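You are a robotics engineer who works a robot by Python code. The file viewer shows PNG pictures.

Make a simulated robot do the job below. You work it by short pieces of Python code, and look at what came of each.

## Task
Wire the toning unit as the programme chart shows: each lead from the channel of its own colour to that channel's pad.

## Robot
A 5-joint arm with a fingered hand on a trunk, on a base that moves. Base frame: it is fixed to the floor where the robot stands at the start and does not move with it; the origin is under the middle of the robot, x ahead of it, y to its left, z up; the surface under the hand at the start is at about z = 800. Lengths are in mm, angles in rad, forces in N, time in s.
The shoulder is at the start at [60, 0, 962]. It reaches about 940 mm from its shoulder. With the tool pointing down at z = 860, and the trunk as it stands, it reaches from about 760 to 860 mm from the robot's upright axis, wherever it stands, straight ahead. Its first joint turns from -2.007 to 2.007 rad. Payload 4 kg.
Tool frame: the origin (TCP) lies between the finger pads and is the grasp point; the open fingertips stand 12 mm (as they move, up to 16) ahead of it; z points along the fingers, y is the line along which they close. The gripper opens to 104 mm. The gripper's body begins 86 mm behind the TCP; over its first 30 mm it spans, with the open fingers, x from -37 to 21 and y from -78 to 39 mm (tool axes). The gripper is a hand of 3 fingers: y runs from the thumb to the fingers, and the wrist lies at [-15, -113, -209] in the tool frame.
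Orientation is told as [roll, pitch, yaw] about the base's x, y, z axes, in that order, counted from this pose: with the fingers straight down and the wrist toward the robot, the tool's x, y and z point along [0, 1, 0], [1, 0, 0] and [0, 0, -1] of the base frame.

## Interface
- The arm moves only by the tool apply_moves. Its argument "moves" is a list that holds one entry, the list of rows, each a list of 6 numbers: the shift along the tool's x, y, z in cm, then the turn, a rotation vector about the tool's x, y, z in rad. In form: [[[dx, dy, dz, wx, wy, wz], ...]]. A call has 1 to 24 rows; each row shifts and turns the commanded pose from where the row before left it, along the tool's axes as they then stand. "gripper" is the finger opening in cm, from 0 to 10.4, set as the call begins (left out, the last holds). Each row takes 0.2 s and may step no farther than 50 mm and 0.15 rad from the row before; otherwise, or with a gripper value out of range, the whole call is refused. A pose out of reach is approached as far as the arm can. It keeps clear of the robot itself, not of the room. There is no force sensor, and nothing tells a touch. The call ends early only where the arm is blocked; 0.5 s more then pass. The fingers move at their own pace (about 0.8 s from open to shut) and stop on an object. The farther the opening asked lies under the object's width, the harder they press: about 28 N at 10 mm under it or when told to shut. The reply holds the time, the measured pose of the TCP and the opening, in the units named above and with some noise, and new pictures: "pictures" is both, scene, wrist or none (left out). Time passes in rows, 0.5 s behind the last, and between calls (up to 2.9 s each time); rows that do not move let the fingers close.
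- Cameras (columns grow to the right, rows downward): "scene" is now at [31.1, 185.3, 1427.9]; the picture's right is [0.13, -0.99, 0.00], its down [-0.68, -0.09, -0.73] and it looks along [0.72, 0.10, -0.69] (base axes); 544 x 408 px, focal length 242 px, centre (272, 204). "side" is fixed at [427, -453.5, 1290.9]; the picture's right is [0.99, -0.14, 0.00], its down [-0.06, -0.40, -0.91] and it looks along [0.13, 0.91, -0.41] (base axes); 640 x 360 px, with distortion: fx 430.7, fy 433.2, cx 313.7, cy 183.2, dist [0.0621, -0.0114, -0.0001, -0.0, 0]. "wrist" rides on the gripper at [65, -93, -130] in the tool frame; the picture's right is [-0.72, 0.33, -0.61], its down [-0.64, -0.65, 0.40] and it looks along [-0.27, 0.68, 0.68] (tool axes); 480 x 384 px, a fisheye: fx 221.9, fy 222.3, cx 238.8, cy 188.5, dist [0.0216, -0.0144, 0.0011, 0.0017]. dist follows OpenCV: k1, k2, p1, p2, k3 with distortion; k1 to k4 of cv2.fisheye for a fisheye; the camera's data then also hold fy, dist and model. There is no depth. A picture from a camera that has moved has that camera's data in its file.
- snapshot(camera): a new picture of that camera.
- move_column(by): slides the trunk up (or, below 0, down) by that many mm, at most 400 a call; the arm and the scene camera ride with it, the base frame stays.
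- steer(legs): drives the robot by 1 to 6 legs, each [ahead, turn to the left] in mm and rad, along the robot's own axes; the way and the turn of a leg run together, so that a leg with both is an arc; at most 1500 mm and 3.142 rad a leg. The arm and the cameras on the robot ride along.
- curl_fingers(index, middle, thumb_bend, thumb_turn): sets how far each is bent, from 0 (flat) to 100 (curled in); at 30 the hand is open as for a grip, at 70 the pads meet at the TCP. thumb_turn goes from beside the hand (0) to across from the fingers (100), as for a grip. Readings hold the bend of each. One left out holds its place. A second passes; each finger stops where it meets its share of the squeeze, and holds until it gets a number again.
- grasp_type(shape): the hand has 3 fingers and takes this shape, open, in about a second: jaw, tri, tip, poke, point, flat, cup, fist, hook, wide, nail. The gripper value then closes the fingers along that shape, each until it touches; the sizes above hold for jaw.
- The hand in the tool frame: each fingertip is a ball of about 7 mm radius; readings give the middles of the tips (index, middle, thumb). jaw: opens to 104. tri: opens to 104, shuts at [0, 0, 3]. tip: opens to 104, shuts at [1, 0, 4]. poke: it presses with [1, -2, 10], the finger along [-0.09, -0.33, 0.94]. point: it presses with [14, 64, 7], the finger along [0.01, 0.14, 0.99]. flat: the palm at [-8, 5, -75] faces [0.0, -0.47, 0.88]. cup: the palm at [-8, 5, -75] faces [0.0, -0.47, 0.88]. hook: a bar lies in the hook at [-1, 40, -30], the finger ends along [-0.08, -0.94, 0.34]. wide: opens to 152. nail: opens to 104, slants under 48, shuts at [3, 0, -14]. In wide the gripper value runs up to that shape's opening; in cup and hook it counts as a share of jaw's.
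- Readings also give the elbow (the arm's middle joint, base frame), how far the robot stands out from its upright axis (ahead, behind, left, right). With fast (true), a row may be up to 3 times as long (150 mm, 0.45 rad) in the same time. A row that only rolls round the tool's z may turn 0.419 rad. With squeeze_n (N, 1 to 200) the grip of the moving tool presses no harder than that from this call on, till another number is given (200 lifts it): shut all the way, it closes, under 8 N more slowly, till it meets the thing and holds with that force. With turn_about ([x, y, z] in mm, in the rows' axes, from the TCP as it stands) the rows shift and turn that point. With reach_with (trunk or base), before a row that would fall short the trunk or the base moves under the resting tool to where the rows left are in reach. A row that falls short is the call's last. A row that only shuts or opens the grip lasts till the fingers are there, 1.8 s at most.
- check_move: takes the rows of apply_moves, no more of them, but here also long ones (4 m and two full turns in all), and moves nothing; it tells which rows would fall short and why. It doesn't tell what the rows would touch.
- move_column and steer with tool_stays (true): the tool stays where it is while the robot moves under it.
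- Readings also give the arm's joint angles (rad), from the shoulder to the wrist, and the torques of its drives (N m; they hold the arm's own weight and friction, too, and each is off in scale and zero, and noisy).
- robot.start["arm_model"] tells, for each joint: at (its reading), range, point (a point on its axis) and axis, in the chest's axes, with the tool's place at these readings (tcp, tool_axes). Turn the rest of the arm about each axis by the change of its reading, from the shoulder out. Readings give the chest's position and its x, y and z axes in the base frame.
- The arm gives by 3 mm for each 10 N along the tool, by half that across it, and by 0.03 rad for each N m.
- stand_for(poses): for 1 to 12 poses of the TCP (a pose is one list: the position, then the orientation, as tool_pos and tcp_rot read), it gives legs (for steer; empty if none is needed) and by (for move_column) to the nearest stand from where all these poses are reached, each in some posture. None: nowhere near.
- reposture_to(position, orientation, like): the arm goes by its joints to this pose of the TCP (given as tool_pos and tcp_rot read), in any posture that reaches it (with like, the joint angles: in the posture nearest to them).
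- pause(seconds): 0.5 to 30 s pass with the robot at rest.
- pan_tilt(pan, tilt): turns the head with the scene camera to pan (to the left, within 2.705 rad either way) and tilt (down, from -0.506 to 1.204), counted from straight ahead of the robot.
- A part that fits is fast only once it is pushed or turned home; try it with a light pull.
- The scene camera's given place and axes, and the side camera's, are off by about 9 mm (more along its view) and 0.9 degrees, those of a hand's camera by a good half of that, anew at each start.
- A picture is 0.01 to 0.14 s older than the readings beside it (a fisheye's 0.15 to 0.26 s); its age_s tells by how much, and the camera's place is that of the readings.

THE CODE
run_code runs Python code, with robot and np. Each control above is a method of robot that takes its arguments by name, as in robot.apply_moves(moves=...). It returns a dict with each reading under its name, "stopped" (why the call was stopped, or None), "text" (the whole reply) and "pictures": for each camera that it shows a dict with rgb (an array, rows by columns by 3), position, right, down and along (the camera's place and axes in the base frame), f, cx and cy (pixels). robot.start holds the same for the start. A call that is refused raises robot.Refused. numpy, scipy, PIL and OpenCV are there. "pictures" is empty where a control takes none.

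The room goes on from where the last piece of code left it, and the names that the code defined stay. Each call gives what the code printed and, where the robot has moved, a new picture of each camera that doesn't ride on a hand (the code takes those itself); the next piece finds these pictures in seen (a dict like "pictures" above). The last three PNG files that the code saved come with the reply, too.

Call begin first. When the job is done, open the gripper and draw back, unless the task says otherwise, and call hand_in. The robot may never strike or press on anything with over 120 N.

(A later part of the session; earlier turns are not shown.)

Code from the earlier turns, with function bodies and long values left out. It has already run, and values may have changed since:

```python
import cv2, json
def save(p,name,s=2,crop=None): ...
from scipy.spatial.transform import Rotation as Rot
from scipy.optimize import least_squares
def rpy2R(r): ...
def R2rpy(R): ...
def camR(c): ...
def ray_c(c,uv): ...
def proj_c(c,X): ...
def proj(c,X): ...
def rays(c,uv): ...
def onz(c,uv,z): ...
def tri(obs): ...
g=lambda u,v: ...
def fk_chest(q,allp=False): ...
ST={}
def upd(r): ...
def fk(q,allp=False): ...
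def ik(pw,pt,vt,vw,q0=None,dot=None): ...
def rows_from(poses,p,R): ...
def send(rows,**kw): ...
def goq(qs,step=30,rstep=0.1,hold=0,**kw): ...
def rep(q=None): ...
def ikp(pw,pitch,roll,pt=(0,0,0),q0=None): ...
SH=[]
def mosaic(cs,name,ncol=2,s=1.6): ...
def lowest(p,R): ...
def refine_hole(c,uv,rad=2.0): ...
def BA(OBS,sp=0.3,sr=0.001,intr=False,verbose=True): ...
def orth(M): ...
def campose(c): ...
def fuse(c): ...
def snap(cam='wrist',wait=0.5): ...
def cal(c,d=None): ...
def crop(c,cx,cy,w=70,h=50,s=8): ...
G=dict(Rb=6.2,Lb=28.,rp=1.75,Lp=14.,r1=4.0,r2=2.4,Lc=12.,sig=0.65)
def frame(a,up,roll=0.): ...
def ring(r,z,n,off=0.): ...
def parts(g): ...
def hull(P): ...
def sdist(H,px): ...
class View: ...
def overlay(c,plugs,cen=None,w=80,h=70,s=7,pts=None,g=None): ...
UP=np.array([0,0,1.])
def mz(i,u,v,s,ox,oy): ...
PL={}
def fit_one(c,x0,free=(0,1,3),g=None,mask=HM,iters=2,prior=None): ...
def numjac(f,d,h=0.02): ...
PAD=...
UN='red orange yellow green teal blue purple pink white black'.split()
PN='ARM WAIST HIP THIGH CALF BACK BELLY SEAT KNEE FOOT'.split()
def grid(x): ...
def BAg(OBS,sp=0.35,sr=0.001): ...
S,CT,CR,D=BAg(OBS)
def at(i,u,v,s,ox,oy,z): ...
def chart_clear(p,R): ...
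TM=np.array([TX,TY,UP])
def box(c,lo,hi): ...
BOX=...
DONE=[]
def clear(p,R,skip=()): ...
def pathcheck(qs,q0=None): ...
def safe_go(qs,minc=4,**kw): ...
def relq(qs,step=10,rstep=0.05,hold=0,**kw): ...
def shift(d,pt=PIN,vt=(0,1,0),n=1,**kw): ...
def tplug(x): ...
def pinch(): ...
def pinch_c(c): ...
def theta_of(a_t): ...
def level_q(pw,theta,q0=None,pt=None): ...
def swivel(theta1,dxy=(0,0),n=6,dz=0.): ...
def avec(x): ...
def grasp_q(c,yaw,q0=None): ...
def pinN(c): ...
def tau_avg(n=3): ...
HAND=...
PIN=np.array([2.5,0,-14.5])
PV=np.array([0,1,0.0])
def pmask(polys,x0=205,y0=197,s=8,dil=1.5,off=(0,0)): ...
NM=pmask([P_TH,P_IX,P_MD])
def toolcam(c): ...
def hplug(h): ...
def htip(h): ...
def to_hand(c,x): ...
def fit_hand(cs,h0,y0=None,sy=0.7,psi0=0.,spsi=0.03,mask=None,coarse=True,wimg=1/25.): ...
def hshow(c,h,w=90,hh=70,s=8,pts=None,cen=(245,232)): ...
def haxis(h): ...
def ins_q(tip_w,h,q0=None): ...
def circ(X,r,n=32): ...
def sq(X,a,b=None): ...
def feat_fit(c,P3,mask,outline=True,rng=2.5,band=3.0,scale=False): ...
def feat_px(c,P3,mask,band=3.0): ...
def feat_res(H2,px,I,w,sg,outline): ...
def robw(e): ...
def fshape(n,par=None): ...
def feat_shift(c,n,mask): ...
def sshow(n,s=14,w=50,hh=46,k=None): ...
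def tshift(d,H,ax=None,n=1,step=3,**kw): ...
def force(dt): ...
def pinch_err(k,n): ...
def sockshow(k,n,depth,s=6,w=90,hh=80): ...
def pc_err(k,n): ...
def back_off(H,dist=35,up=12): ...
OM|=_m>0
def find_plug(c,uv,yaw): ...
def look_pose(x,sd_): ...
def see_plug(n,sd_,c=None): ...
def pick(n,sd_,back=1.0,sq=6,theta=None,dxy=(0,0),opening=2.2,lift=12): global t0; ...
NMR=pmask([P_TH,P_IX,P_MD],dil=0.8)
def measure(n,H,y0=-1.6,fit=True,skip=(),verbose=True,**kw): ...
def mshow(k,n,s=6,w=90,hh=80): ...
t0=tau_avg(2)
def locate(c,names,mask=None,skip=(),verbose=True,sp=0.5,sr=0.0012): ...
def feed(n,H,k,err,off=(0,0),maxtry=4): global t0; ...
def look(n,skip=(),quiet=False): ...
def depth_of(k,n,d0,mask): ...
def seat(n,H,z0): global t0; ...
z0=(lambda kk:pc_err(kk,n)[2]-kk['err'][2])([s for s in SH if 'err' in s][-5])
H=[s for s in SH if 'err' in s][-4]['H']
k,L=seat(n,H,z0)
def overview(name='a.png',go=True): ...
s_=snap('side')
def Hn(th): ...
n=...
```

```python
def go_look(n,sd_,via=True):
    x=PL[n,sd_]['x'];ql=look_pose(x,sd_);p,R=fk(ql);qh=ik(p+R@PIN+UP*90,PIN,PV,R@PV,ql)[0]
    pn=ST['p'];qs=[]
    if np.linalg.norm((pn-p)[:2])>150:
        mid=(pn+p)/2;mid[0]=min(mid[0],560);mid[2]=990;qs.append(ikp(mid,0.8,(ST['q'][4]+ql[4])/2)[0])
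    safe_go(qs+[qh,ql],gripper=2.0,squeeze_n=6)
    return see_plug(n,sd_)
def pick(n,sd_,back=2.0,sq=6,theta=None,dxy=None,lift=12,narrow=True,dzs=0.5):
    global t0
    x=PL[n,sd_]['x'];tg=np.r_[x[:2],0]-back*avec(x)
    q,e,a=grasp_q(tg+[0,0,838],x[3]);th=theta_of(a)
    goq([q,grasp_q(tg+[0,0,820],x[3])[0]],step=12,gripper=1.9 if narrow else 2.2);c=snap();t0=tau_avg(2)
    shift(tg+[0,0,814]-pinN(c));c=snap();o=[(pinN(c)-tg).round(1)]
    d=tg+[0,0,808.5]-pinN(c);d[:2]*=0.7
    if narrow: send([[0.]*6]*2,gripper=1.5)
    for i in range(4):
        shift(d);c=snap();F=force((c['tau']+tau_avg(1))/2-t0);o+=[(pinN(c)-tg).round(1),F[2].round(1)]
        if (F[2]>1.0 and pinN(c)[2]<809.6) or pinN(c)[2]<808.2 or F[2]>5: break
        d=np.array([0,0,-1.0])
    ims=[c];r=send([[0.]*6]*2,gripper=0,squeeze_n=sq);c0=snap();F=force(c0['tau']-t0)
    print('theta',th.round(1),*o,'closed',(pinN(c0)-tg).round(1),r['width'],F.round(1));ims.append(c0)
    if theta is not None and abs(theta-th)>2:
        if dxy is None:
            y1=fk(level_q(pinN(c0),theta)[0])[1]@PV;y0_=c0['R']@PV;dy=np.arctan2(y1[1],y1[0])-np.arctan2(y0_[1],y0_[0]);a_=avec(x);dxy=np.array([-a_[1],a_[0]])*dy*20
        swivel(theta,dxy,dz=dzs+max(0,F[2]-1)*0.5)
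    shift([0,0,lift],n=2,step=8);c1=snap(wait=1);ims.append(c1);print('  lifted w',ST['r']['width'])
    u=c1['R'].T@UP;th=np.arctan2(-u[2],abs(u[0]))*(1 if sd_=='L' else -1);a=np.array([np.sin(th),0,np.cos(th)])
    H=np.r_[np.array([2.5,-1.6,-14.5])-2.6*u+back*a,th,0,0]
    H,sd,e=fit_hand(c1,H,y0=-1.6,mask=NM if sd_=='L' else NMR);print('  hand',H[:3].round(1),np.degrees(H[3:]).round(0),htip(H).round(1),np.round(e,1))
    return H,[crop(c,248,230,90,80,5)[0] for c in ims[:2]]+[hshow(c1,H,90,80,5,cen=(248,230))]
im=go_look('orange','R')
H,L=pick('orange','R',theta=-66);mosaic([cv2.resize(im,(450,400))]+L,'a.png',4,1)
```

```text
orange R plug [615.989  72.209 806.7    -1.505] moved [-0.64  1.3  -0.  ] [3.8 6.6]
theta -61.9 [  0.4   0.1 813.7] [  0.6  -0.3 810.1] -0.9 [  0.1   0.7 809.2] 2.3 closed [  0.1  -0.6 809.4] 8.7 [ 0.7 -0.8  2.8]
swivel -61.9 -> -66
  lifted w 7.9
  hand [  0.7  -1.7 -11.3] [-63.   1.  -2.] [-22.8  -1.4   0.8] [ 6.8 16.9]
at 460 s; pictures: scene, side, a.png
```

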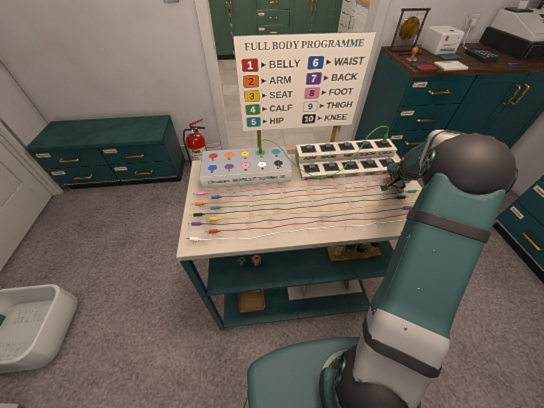

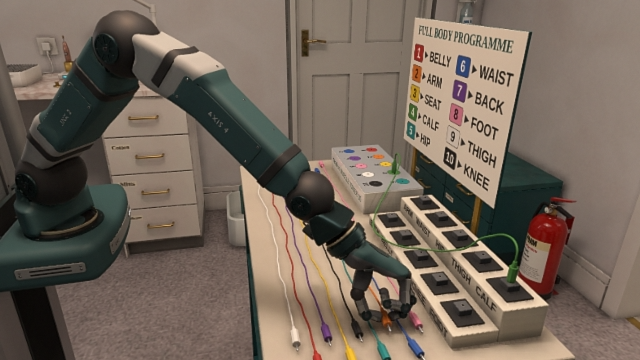

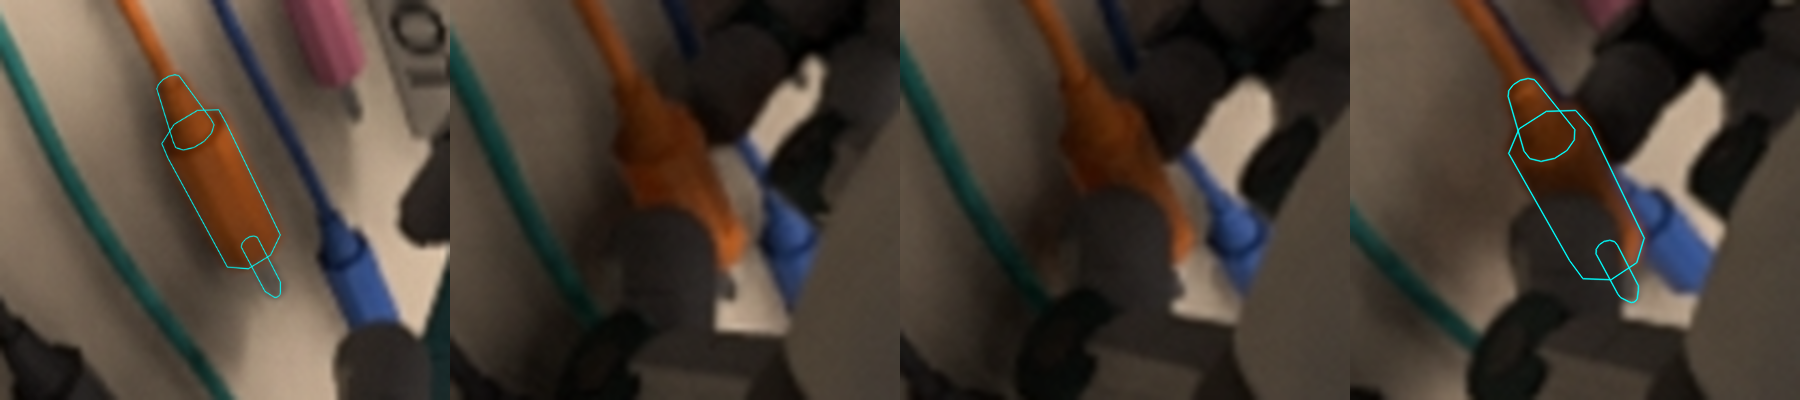

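```python
def carry(n,H,turn_at=None,via=()):
    global t0
    sd_='L' if H[3]>0 else 'R';sg=1 if sd_=='L' else -1;p0=ST['p']+ST['R']@PIN;u=ST['R'].T@UP;th=sg*np.degrees(np.arctan2(-u[2],abs(u[0])))
    qa=level_q(p0+[0,-12*sg,42],th)[0];pb=np.array([min(p0[0],590),p0[1]-60*sg,905]);qb=level_q(pb,th,qa)[0]
    ta=np.array(turn_at if turn_at is not None else [590,pb[1]+(S[n][1]-pb[1])*0.4,900],float)
    qs=[qa,qb,ins_q(ta,H)];pc=pathcheck(qs)
    if pc[0]<4: raise RuntimeError(pc)
    relq(qs[:2],step=15,rstep=0.08);k1=snap();relq(qs[2:],step=20,rstep=0.08);k2=snap();mk=NM if sg>0 else NMR
    H,sd,e=fit_hand(k2,H,mask=mk,y0=-1.6);print('  turned',H[:3].round(1),np.degrees(H[3:]).round(0),htip(H).round(1),np.round(e,1),'w',ST['r']['width'])
    if ST['r']['width']<4: raise RuntimeError('lost it')
    im=hshow(k2,H,90,80,6,cen=(245,230))
    zc=max(S[n][2]+35,900)
    qs=[ins_q(v,H) for v in via]+[ins_q([640,S[n][1],zc+10],H),ins_q(np.r_[S[n][:2]-[35,0],zc],H),ins_q(S[n]+[0,0,24],H),ins_q(S[n]+[0,0,9],H)]
    print('  clear',pathcheck(qs));safe_go(qs,minc=1,step=15,rstep=0.08);t0=tau_avg(2)
    k,H,err=measure(n,H)
    return k,H,err,[im,mshow(k,n),cv2.resize(k['rgb'],(600,480))]
n='ARM';k,H,err,L=carry(n,H);mosaic(L,'a.png',3,1)
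```

```text
turned [  1.2  -2.  -11.5] [-64.   0.  -3.] [-22.5  -1.8   0.1] [ 8.1 19.2] w 8.0
  clear (21.8, 'chart')
  tip [ 1.  -0.7 10.4] ax [-0.01 -0.  ] | hand [-23.1  -1.6   0.3] [-65.   0.] | d [ 0.4 -0.  -0.2] 0.38 | F [-2.4 -0.2  0.6] w 8.0
at 476 s; pictures: scene, side, a.png
```

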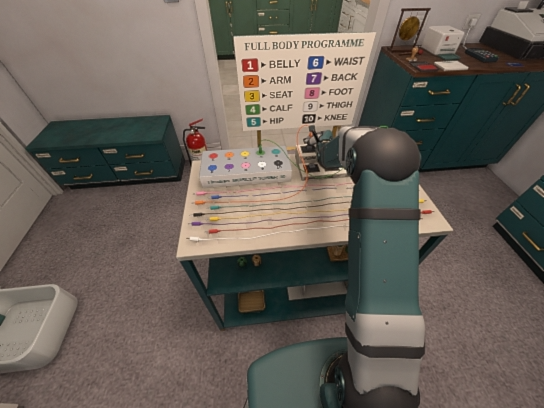

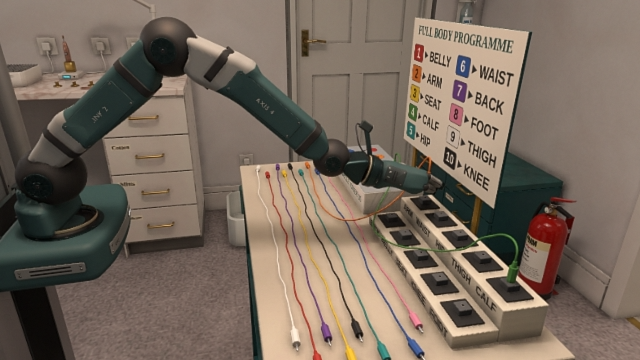

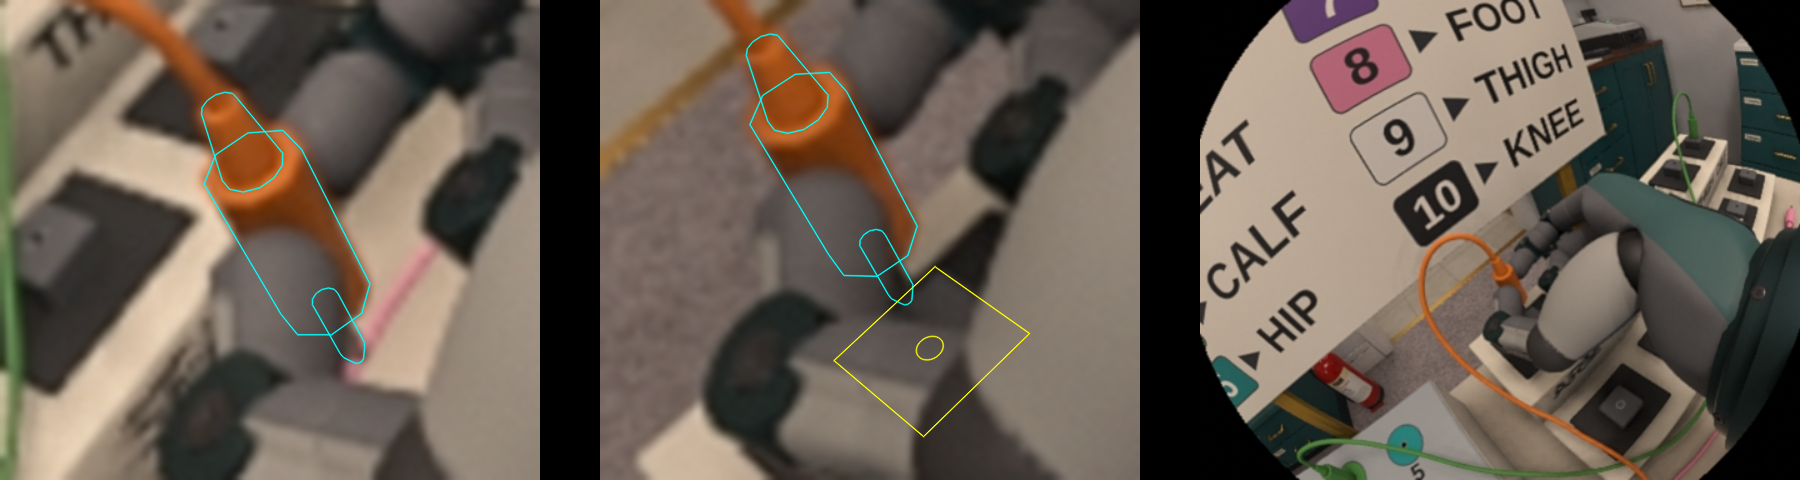

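```python
ALL=UN+PN
def near(n): return [m for m in ALL if np.linalg.norm(S[m]-S[n])<260]
def measure(n,H,y0=-1.6,fit=True,skip=(),verbose=True,**kw):
    k=snap();d,sd=locate(k,near(n),skip=[n]+[m for m in DONE if m in UN]+list(skip),verbose=False)
    if fit: H,sdt,e=fit_hand(k,H,y0=y0,mask=NM if H[3]>0 else NMR,**kw)
    R=Rot.from_rotvec(d[3:]).as_matrix()@k['R'];p=k['p']+d[:3];k['d']=d;k['H']=H.copy()
    k['err']=err=p+R@htip(H)-S[n];k['ax']=R@haxis(H);k['F']=force(k['tau']-t0);k['pc']=pc_err(k,n)
    if verbose: print('  tip',err.round(1),'ax',k['ax'][:2].round(2),'hand',htip(H).round(1),np.degrees(H[3]).round(0),'sd',sd.max().round(1),'pz',k['pc'][2].round(1),'Fz',k['F'][2].round(1))
    return k,H,err
def look(n,skip=(),quiet=True):
    k=snap();d,sd=locate(k,near(n),skip=[n]+[m for m in DONE if m in UN]+list(skip),verbose=False);k['d']=d;k['F']=force(k['tau']-t0);k['pc']=pc_err(k,n)
    LOG.append(f"{k['pc'][2]:.1f}/{k['F'][2]:.0f}")
    if not quiet: print('  pinch',k['pc'].round(1),'w',ST['r']['width'],'F',k['F'].round(1))
    return k
LOG=[]
def feed(n,H,k,err,off=(0,0)):
    global t0
    off=np.array(off,float);L=[]
    for it in range(4):
        e=err-np.r_[off,2.5]
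        if np.linalg.norm(e[:2])<0.7 and abs(e[2])<1.3 and np.linalg.norm(k['ax'][:2])<0.045: break
        tshift(-e*[.85,.85,1],H,ax=k['ax'] if np.linalg.norm(k['ax'][:2])>0.03 else None);k,H,err=measure(n,H,coarse=False,verbose=False)
    print('  ready',err.round(1),k['ax'][:2].round(2),htip(H).round(1))
    t0=(tau_avg(2)*2+k['tau'])/3;H0=H.copy();L.append(mshow(k,n));e=err-np.r_[off,0];z0=k['pc'][2]-err[2]
    tshift([-e[0]*0.6,-e[1]*0.6,-err[2]-1.5],H,step=2);cmd=1.5
    for j in range(7):
        k,H,err=measure(n,H0,coarse=False);dep=min(-err[2],z0-k['pc'][2]);F=k['F']
        if dep>5.5 or (dep>3.8 and F[2]>4.5): L.append(mshow(k,n));return True,H0,z0,k,L
        if (F[2]>3.8 and dep<2.0) or np.linalg.norm(htip(H)-htip(H0))>4: break
        tshift([0.1*F[0],0.1*F[1],-2.0],H0);cmd+=2
    L.append(mshow(k,n));print('  MISS or doubt at',err.round(1),'depth',round(dep,1),'cmd',cmd)
    return False,H0,z0,k,L
def seat(n,H,z0,zg=22.5):
    global t0
    L=[];LOG.clear();k=look(n)
    for j in range(4):
        if z0-k['pc'][2]>8.5 or k['F'][2]>5.5: break
        tshift([0.15*k['F'][0],0.15*k['F'][1],-2.2],H);k=look(n)
    tshift([0,0,max(0,k['F'][2]*0.7)],H);LOG.append('open')
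    send([[0.]*6]*2,gripper=1.7);k=look(n);e=k['pc']
    tshift([-e[0]*0.9,-e[1]*0.9,zg-e[2]],H,n=2);k=look(n);e=k['pc']
    if np.linalg.norm(e[:2])>1.0 or abs(e[2]-zg)>1.5: tshift([-e[0]*0.8,-e[1]*0.8,zg-e[2]],H);k=look(n)
    L.append(sockshow(k,n,9));t0=(tau_avg(2)*2+k['tau'])/3;LOG.append(f"grip{k['pc'][:2].round(1)}")
    send([[0.]*6]*3,gripper=0,squeeze_n=25);k=look(n);za=k['pc'][2];LOG.append(f"w{ST['r']['width']}")
    if ST['r']['width']<3: print(*LOG);raise RuntimeError('empty regrip')
    for j,dz in enumerate((7,5,4,3,3,3,3)):
        tshift([0.1*k['F'][0],0.1*k['F'][1],-dz],H,step=2.5);k=look(n)
        if (za-k['pc'][2]>7 and k['F'][2]>16) or k['F'][2]>23 or k['pc'][2]<10.5: break
    LOG.append('unload');tshift([0,0,k['F'][2]*0.6],H,n=2);k=look(n)
    for i in range(6):
        if k['F'][2]<-2.0: break
        tshift([0.1*k['F'][0],0.1*k['F'][1],min(5,max(1.5,(k['F'][2]+3)*0.6))],H);k=look(n)
    tshift([0,0,-2],H)
    send([[0.]*6]*3,gripper=2.2,squeeze_n=6);k=look(n);L.append(sockshow(k,n,13.6));dep=depth_of(k,n,11.5,OM);print(' ',*LOG,'DEPTH',round(dep,1))
    return k,L,dep
def leave(n,H):
    DONE.append(n);back_off(H,30,12);p=ST['p']+ST['R']@PIN;tshift([-60,0,max(50,945-p[2])],H,n=4,step=20)
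def finish(n,H,k,err,off=(0,0),zg=22.5):
    ok,H,z0,k,L=feed(n,H,k,err,off)
    if ok:
        k,L2,dep=seat(n,H,z0,zg);L+=L2
        if dep>11.5: leave(n,H)
        else: print('NOT LEAVING')
    mosaic(L,'a.png',4,0.85);return ok,H,z0,k
k,H,err=measure(n,H,coarse=False)
ok,H,z0,k=finish(n,H,k,err)
```

```text
tip [ 1.2 -0.6 10.2] ax [-0.01 -0.  ] hand [-23.1  -1.6   0.3] -65.0 sd 0.3 pz 39.9 Fz 0.5
  ready [ 0.3 -0.6  2.2] [ 0.   -0.01] [-22.9  -1.2   0.4]
  tip [-0.3  0.5 -1.5] ax [-0.   -0.02] hand [-23.   -1.2  -0.1] -65.0 sd 0.2 pz 27.9 Fz -1.0
  tip [ 0.1 -0.3 -2.6] ax [ 0.02 -0.03] hand [-22.5  -0.6  -0. ] -64.0 sd 0.2 pz 26.3 Fz 0.4
  tip [-0.3 -0.2 -3.8] ax [ 0.02 -0.03] hand [-22.3  -0.7  -0.2] -65.0 sd 0.2 pz 24.9 Fz 1.4
  tip [-0.6 -0.5 -4.2] ax [ 0.01 -0.  ] hand [-21.2  -1.4  -0.6] -64.0 sd 0.2 pz 23.4 Fz 2.0
  tip [-0.4 -1.2 -6.1] ax [-0.01 -0.01] hand [-21.1  -1.5  -0.9] -65.0 sd 0.2 pz 21.2 Fz 2.4
  21.2/2 19.9/4 open 20.5/-0 21.7/-0 grip[ 0.2 -0.3] 21.5/-0 w5.8 19.9/8 14.6/9 13.8/13 13.3/18 unload 14.8/3 16.0/-5 15.5/-0 DEPTH 12.4
at 508 s; pictures: scene, side, a.png
```

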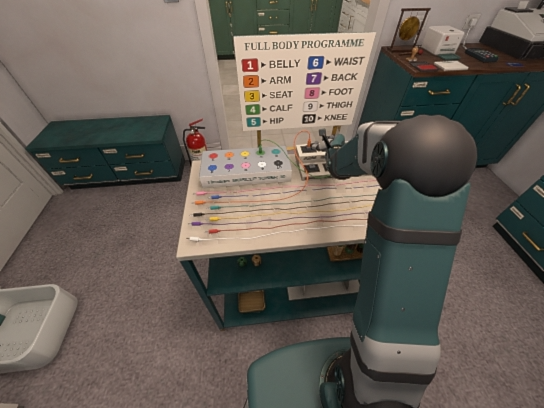

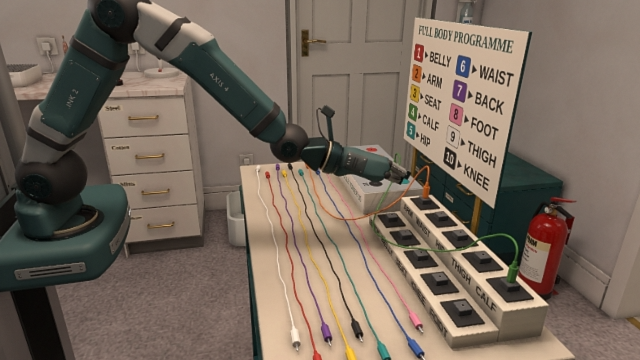

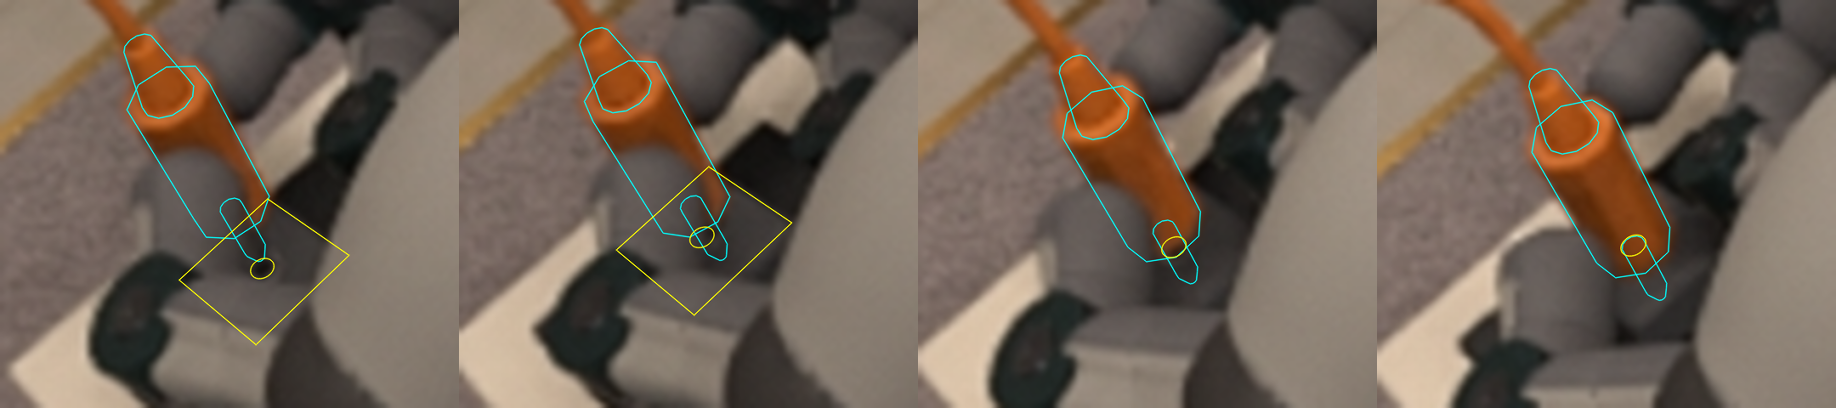

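```python
def fetch(col,sd_,theta,back=2.0,sq=6,**kw):
    im=go_look(col,sd_)
    H,L=pick(col,sd_,theta=theta,back=back,sq=sq);L=[cv2.resize(im,(450,400))]+L;mosaic(L,'a.png',4,0.8)
    if ST['r']['width']<4: raise RuntimeError('not held')
    n=col if sd_=='L' else PAD[col]
    k,H,err,L2=carry(n,H,**kw);mosaic(L2,'b.png',3,0.9)
    return n,H,k,err
n,H,k,err=fetch('purple','R',-67)
```

```text
purple R plug [517.657  67.061 806.7    -1.506] moved [-0.69  1.81 -0.  ] [3.  5.6]
theta -55.6 [ -0.3   0.9 815. ] [  0.4  -0.5 809.2] 2.9 closed [  0.5  -0.5 809.7] 8.0 [1.  0.8 3.6]
swivel -55.7 -> -67
  lifted w 7.4
  hand [  3.   -1.6 -12.3] [-59.   1.   1.] [-19.7  -1.    1.2] [4.1 8.2]
  turned [  3.2  -2.1 -12.5] [-61.   0.  -1.] [-19.9  -2.    0.3] [ 7.  17.5] w 7.4
  clear (20.4, 'rackB')
  tip [ 1.8 -0.5  9.7] ax [ 0.03 -0.  ] hand [-19.2  -1.5   0.5] -60.0 sd 0.1 pz 36.2 Fz -1.2
at 542 s; pictures: scene, side, a.png, b.png
```

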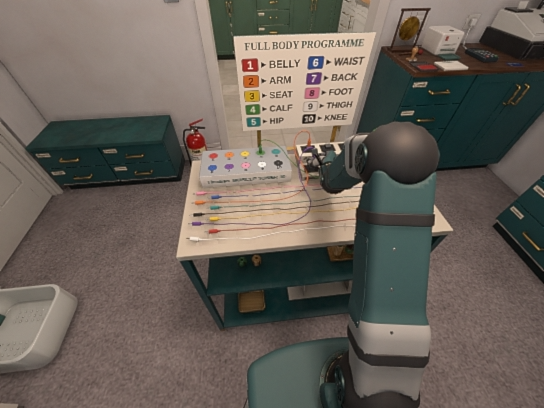

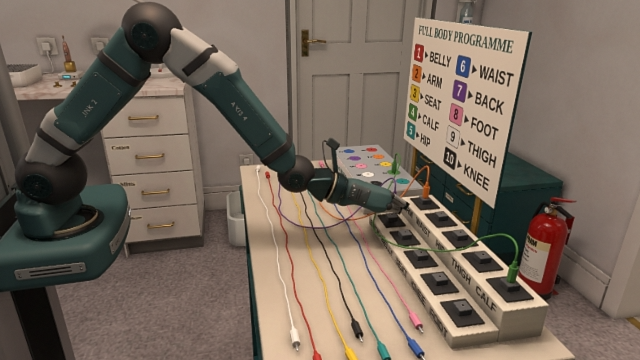

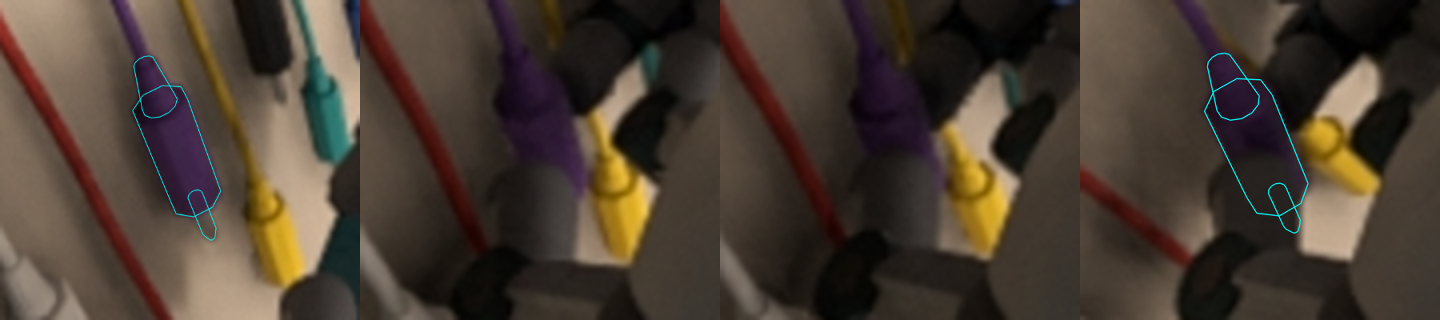

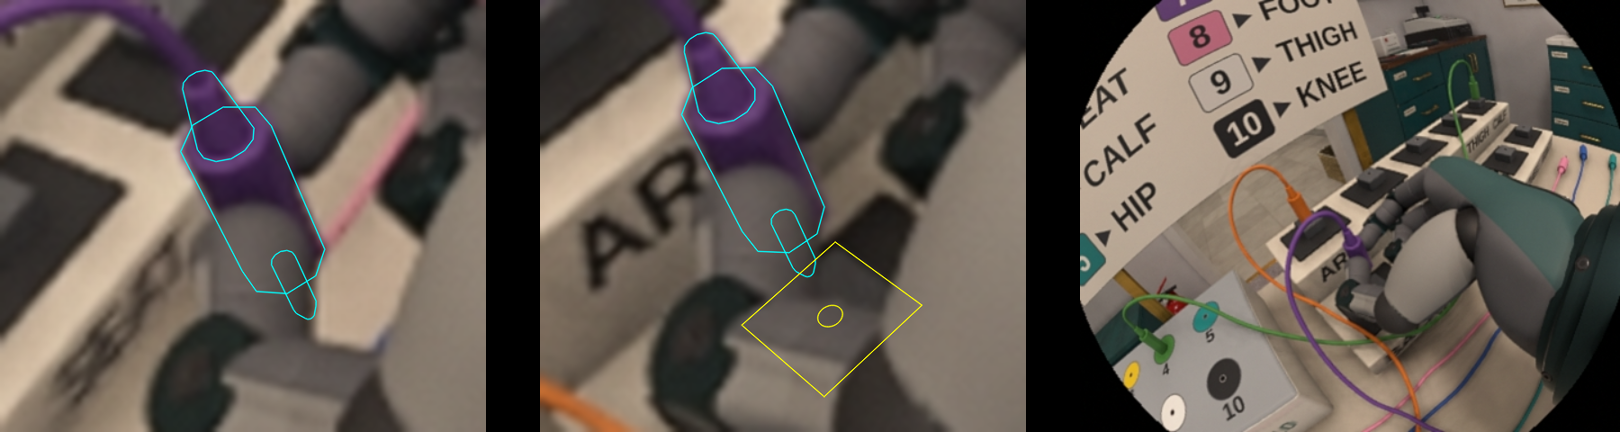

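```python
ok,H,z0,k=finish(n,H,k,err)
```

```text
ready [-0.4 -0.5  2. ] [ 0.02 -0.  ] [-19.8  -1.2   1.1]
  tip [-0.1  0.1 -1.6] ax [-0.    0.02] hand [-20.2  -2.1   1.1] -61.0 sd 0.1 pz 25.9 Fz -0.8
  tip [ 0.6  0.1 -2.4] ax [0.03 0.02] hand [-19.1  -1.7   1.4] -59.0 sd 0.1 pz 24.4 Fz 1.3
  tip [ 0.3  0.  -3.2] ax [0.03 0.02] hand [-18.8  -1.8   1.2] -59.0 sd 0.1 pz 23.2 Fz 2.2
  tip [ 0.  -0.2 -5.4] ax [0.02 0.01] hand [-18.5  -1.6   1. ] -60.0 sd 0.1 pz 20.6 Fz 1.7
  tip [ 0.5 -0.2 -6.8] ax [ 0.02 -0.  ] hand [-18.5  -1.4   0.6] -60.0 sd 0.1 pz 19.0 Fz 3.2
  19.0/3 16.9/4 open 19.0/-1 22.1/-1 grip[0.5 0.2] 22.7/3 w5.4 20.6/14 18.2/17 16.0/22 11.3/18 unload 13.6/-1 14.3/-7 13.3/-1 DEPTH 9.6
NOT LEAVING
at 570 s; pictures: scene, side, a.png
```

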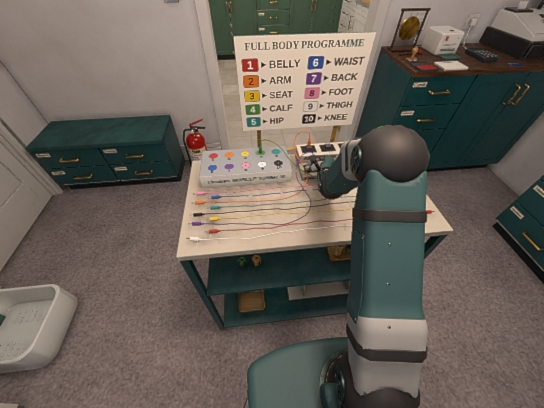

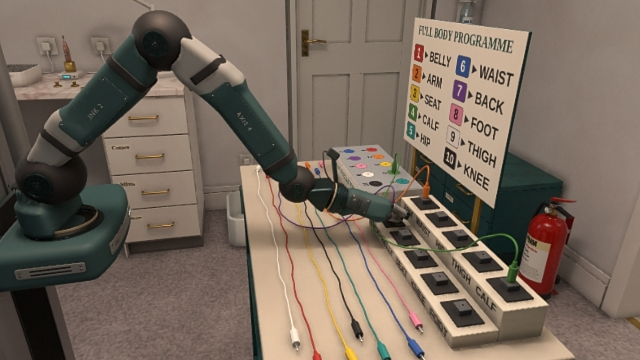

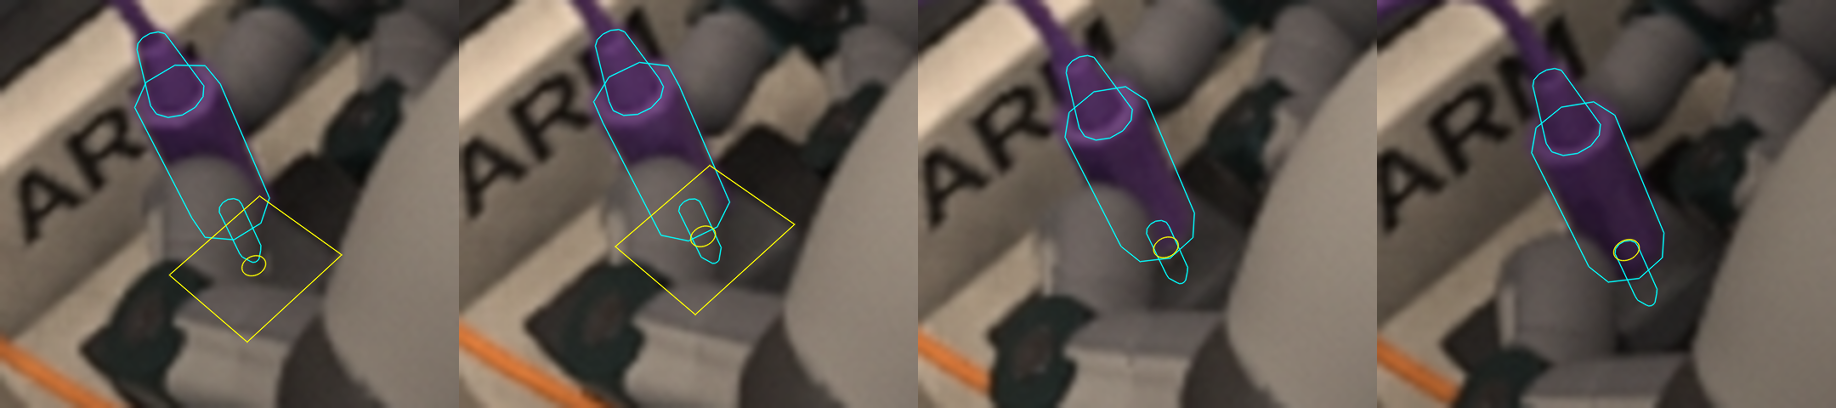

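```python
a=sockshow(k,n,13.6,s=7);print(depth_of(k,n,13.6,OM))
back_off(H,30,12);k=look(n);b=sockshow(k,n,13.6,s=7)
p=ST['p']+ST['R']@PIN;tshift([-60,0,max(50,945-p[2])],H,n=4,step=20);DONE.append(n)
s_=snap('side');mosaic([a,b,crop(s_,405,205,70,62,9)[0]],'a.png',3,1)
```

```text
9.61570721495232
at 574 s; pictures: scene, side, a.png
```

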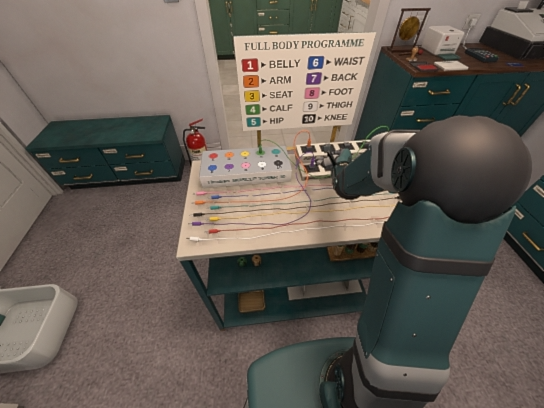

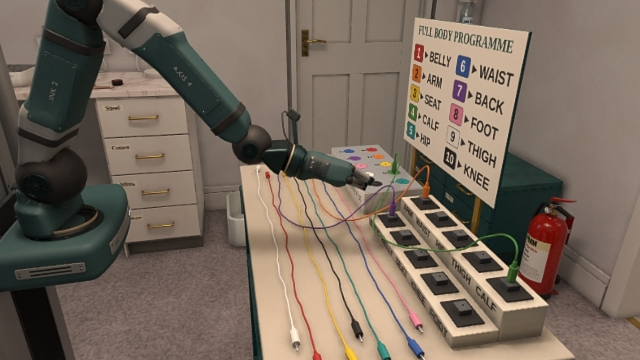

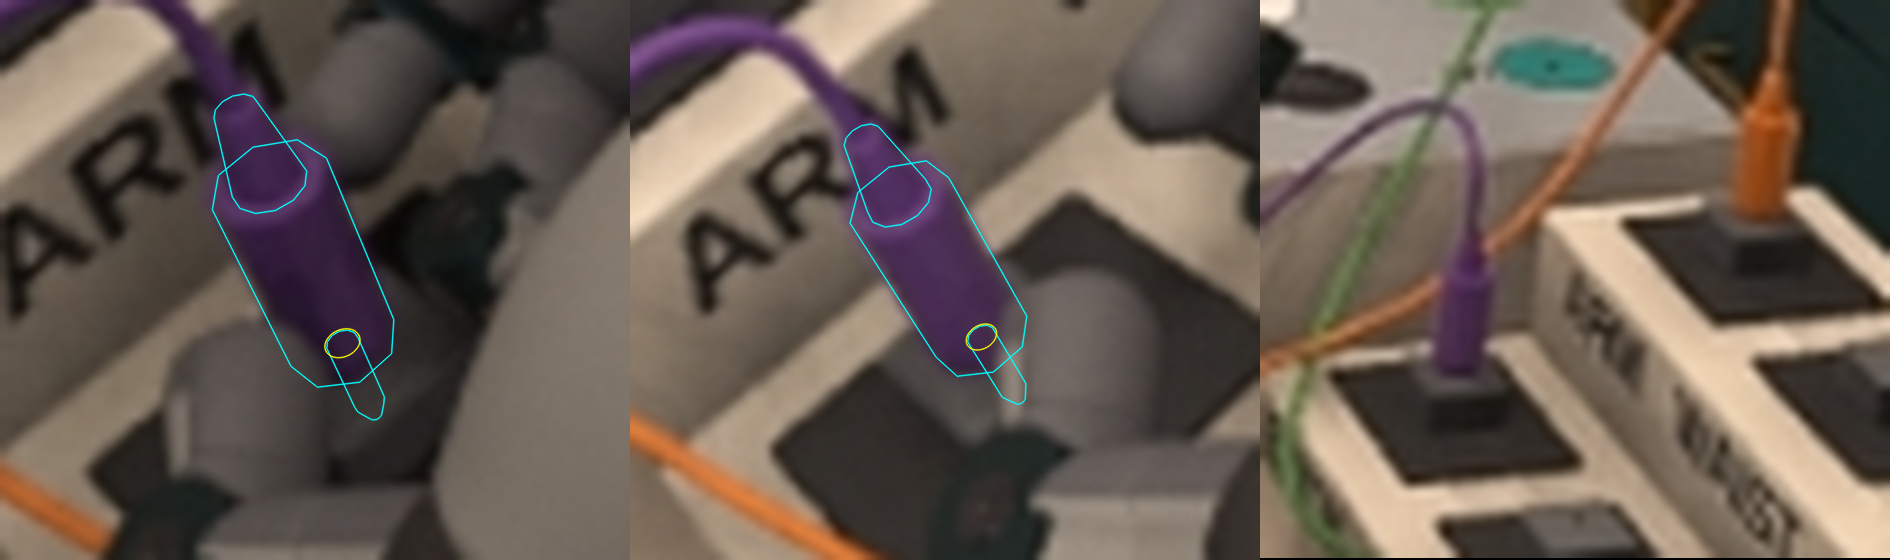

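```python
_sw=swivel
def swivel(theta1,dxy=(0,0),n=6,dz=0.): return _sw(theta1,dxy,n,min(dz,0.8)*0.5)
def finish(n,H,k,err,off=(0,0),zg=22.5):
    ok,H,z0,k,L=feed(n,H,k,err,off)
    if ok: k=finish2(n,H,z0,zg,L)
    else: mosaic(L,'a.png',4,1)
    return ok,H,z0,k
def finish2(n,H,z0,zg=22.5,L=()):
    k,L2,dep=seat(n,H,z0,zg);L=list(L)[-1:]+L2
    DONE.append(n);back_off(H,30,12);k=look(n);L.append(sockshow(k,n,13.6))
    p=ST['p']+ST['R']@PIN;tshift([-60,0,max(50,945-p[2])],H,n=4,step=20)
    mosaic(L,'a.png',4,0.85);return k
n,H,k,err=fetch('blue','R',-69,back=2.5)
```

```text
blue R plug [645.144  18.722 806.7    -1.368] moved [ 0.87 -0.54  0.14] [3.3 5.9]
theta -47.3 [ -0.8   0.7 813.4] [ -0.3   0.3 808.9] 0.8 [ -0.3   0.4 808.5] 2.1 closed [ -0.4   0.6 808.3] 9.7 [ 2.2 -0.4  1.8]
swivel -47.4 -> -69
  lifted w 8.7
  hand [  1.9  -1.6 -12.9] [-62.   2.  -2.] [-21.6  -0.8  -0.6] [ 3.9 13.5]
  turned [  1.8  -2.1 -13.1] [-66.   1. -10.] [-22.3  -1.4  -2.3] [ 8.2 20.2] w 8.5
  clear (24.3, 'chart')
  tip [ 2.6 -1.4  6.2] ax [-0.01 -0.01] hand [-22.6  -0.7  -2. ] -66.0 sd 0.3 pz 34.4 Fz 0.6
at 611 s; pictures: scene, side, a.png, b.png
```

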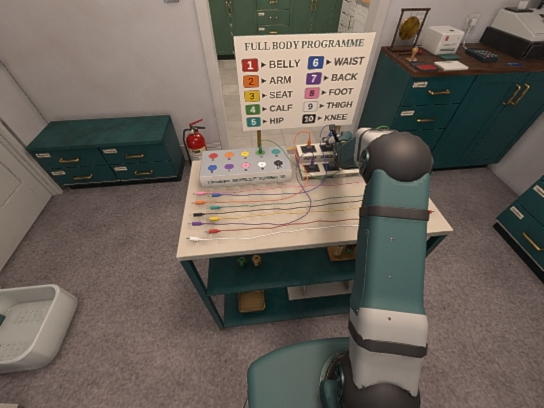

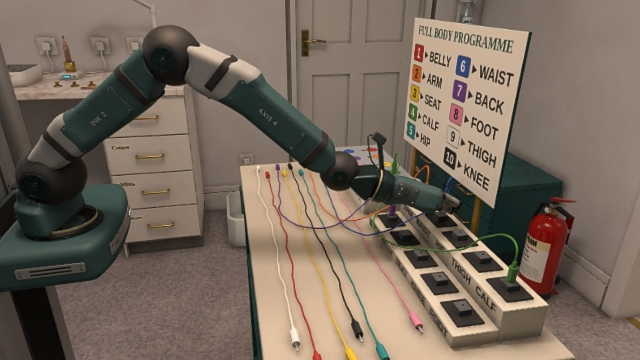

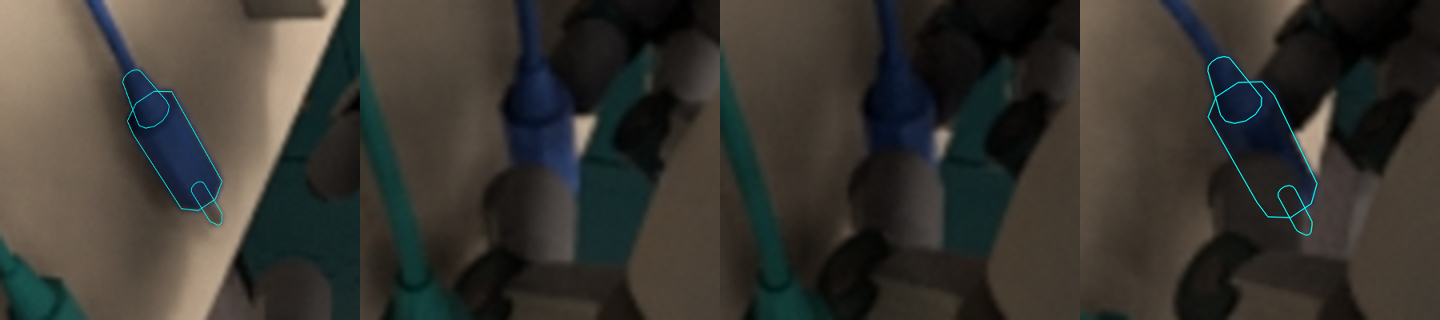

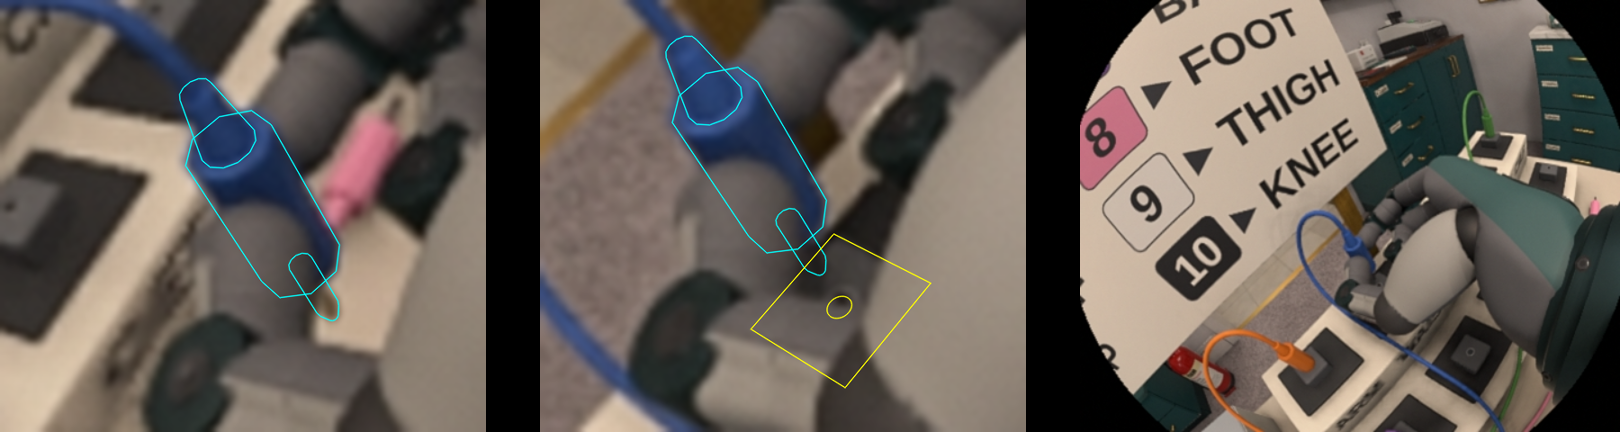

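```python
def finish(n,H,k,err,off=(0,0),zg=22.5):
    ok,H,z0,k,L=feed(n,H,k,err,off)
    if ok: k=finish2(n,H,z0,zg,L)
    else: mosaic(L,'c.png',4,1)
    return ok,H,z0,k
def finish2(n,H,z0,zg=22.5,L=()):
    k,L2,dep=seat(n,H,z0,zg);L=list(L)[-1:]+L2
    DONE.append(n);back_off(H,30,12);k=look(n);L.append(sockshow(k,n,13.6))
    p=ST['p']+ST['R']@PIN;tshift([-60,0,max(50,945-p[2])],H,n=4,step=20)
    mosaic(L,'c.png',4,0.8);return k
ok,H,z0,k=finish(n,H,k,err)
if ok: n,H,k,err=fetch('red','R',-69,back=2.5)
```

```text
ready [-0.5  0.4  1.9] [-0.02  0.01] [-22.9  -1.3  -1.8]
  tip [ 0.   0.1 -1.7] ax [-0.  0.] hand [-22.5  -0.9  -1.7] -66.0 sd 0.3 pz 26.5 Fz -0.7
  tip [ 0.2 -0.2 -2.5] ax [ 0.01 -0.01] hand [-22.5  -0.7  -1.7] -65.0 sd 0.3 pz 25.7 Fz 0.2
  tip [ 0.6  0.  -4.4] ax [0.03 0.  ] hand [-21.7  -0.5  -1. ] -64.0 sd 0.3 pz 23.4 Fz 3.0
  tip [ 0.1  0.2 -4.7] ax [0.01 0.01] hand [-21.1  -1.1  -1.4] -65.0 sd 0.3 pz 22.3 Fz 3.0
  tip [ 1.   0.  -6.9] ax [0.01 0.  ] hand [-20.7  -1.   -1.5] -65.0 sd 0.3 pz 19.8 Fz 2.3
  20.0/2 open 19.7/-0 22.7/-0 22.9/-0 grip[-0.2  0.2] 22.7/-0 w5.9 19.6/8 17.3/12 13.7/13 13.3/16 unload 14.6/3 15.5/-4 16.1/-0 DEPTH 13.3
red R plug [497.712   8.371 806.7    -1.532] moved [ 0.63 -0.62 -0.03] [ 3.8 12.1]
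theta -49.8 [ -1.1   0.  813.4] [ -0.2  -0.1 809. ] -1.2 [ -0.2   0.3 809.4] 1.8 closed [ -0.2   0.4 808.8] 10.0 [ 1.8 -1.8  1.5]
swivel -50.0 -> -69
  lifted w 8.3
  hand [  2.1  -1.7 -12.9] [-62.   1.   3.] [-21.3  -1.3  -0.5] [ 5.1 16.5]
  turned [  2.6  -2.2 -13.2] [-64.   2.  -8.] [-21.2  -1.3  -1.6] [ 9.1 22.9] w 8.2
  clear (23.0, 'rackB')
  tip [1.5 0.2 9.3] ax [0.01 0.  ] hand [-20.8  -1.3  -1.3] -63.0 sd 0.2 pz 36.2 Fz 0.1
at 674 s; pictures: scene, side, c.png, a.png, b.png
```

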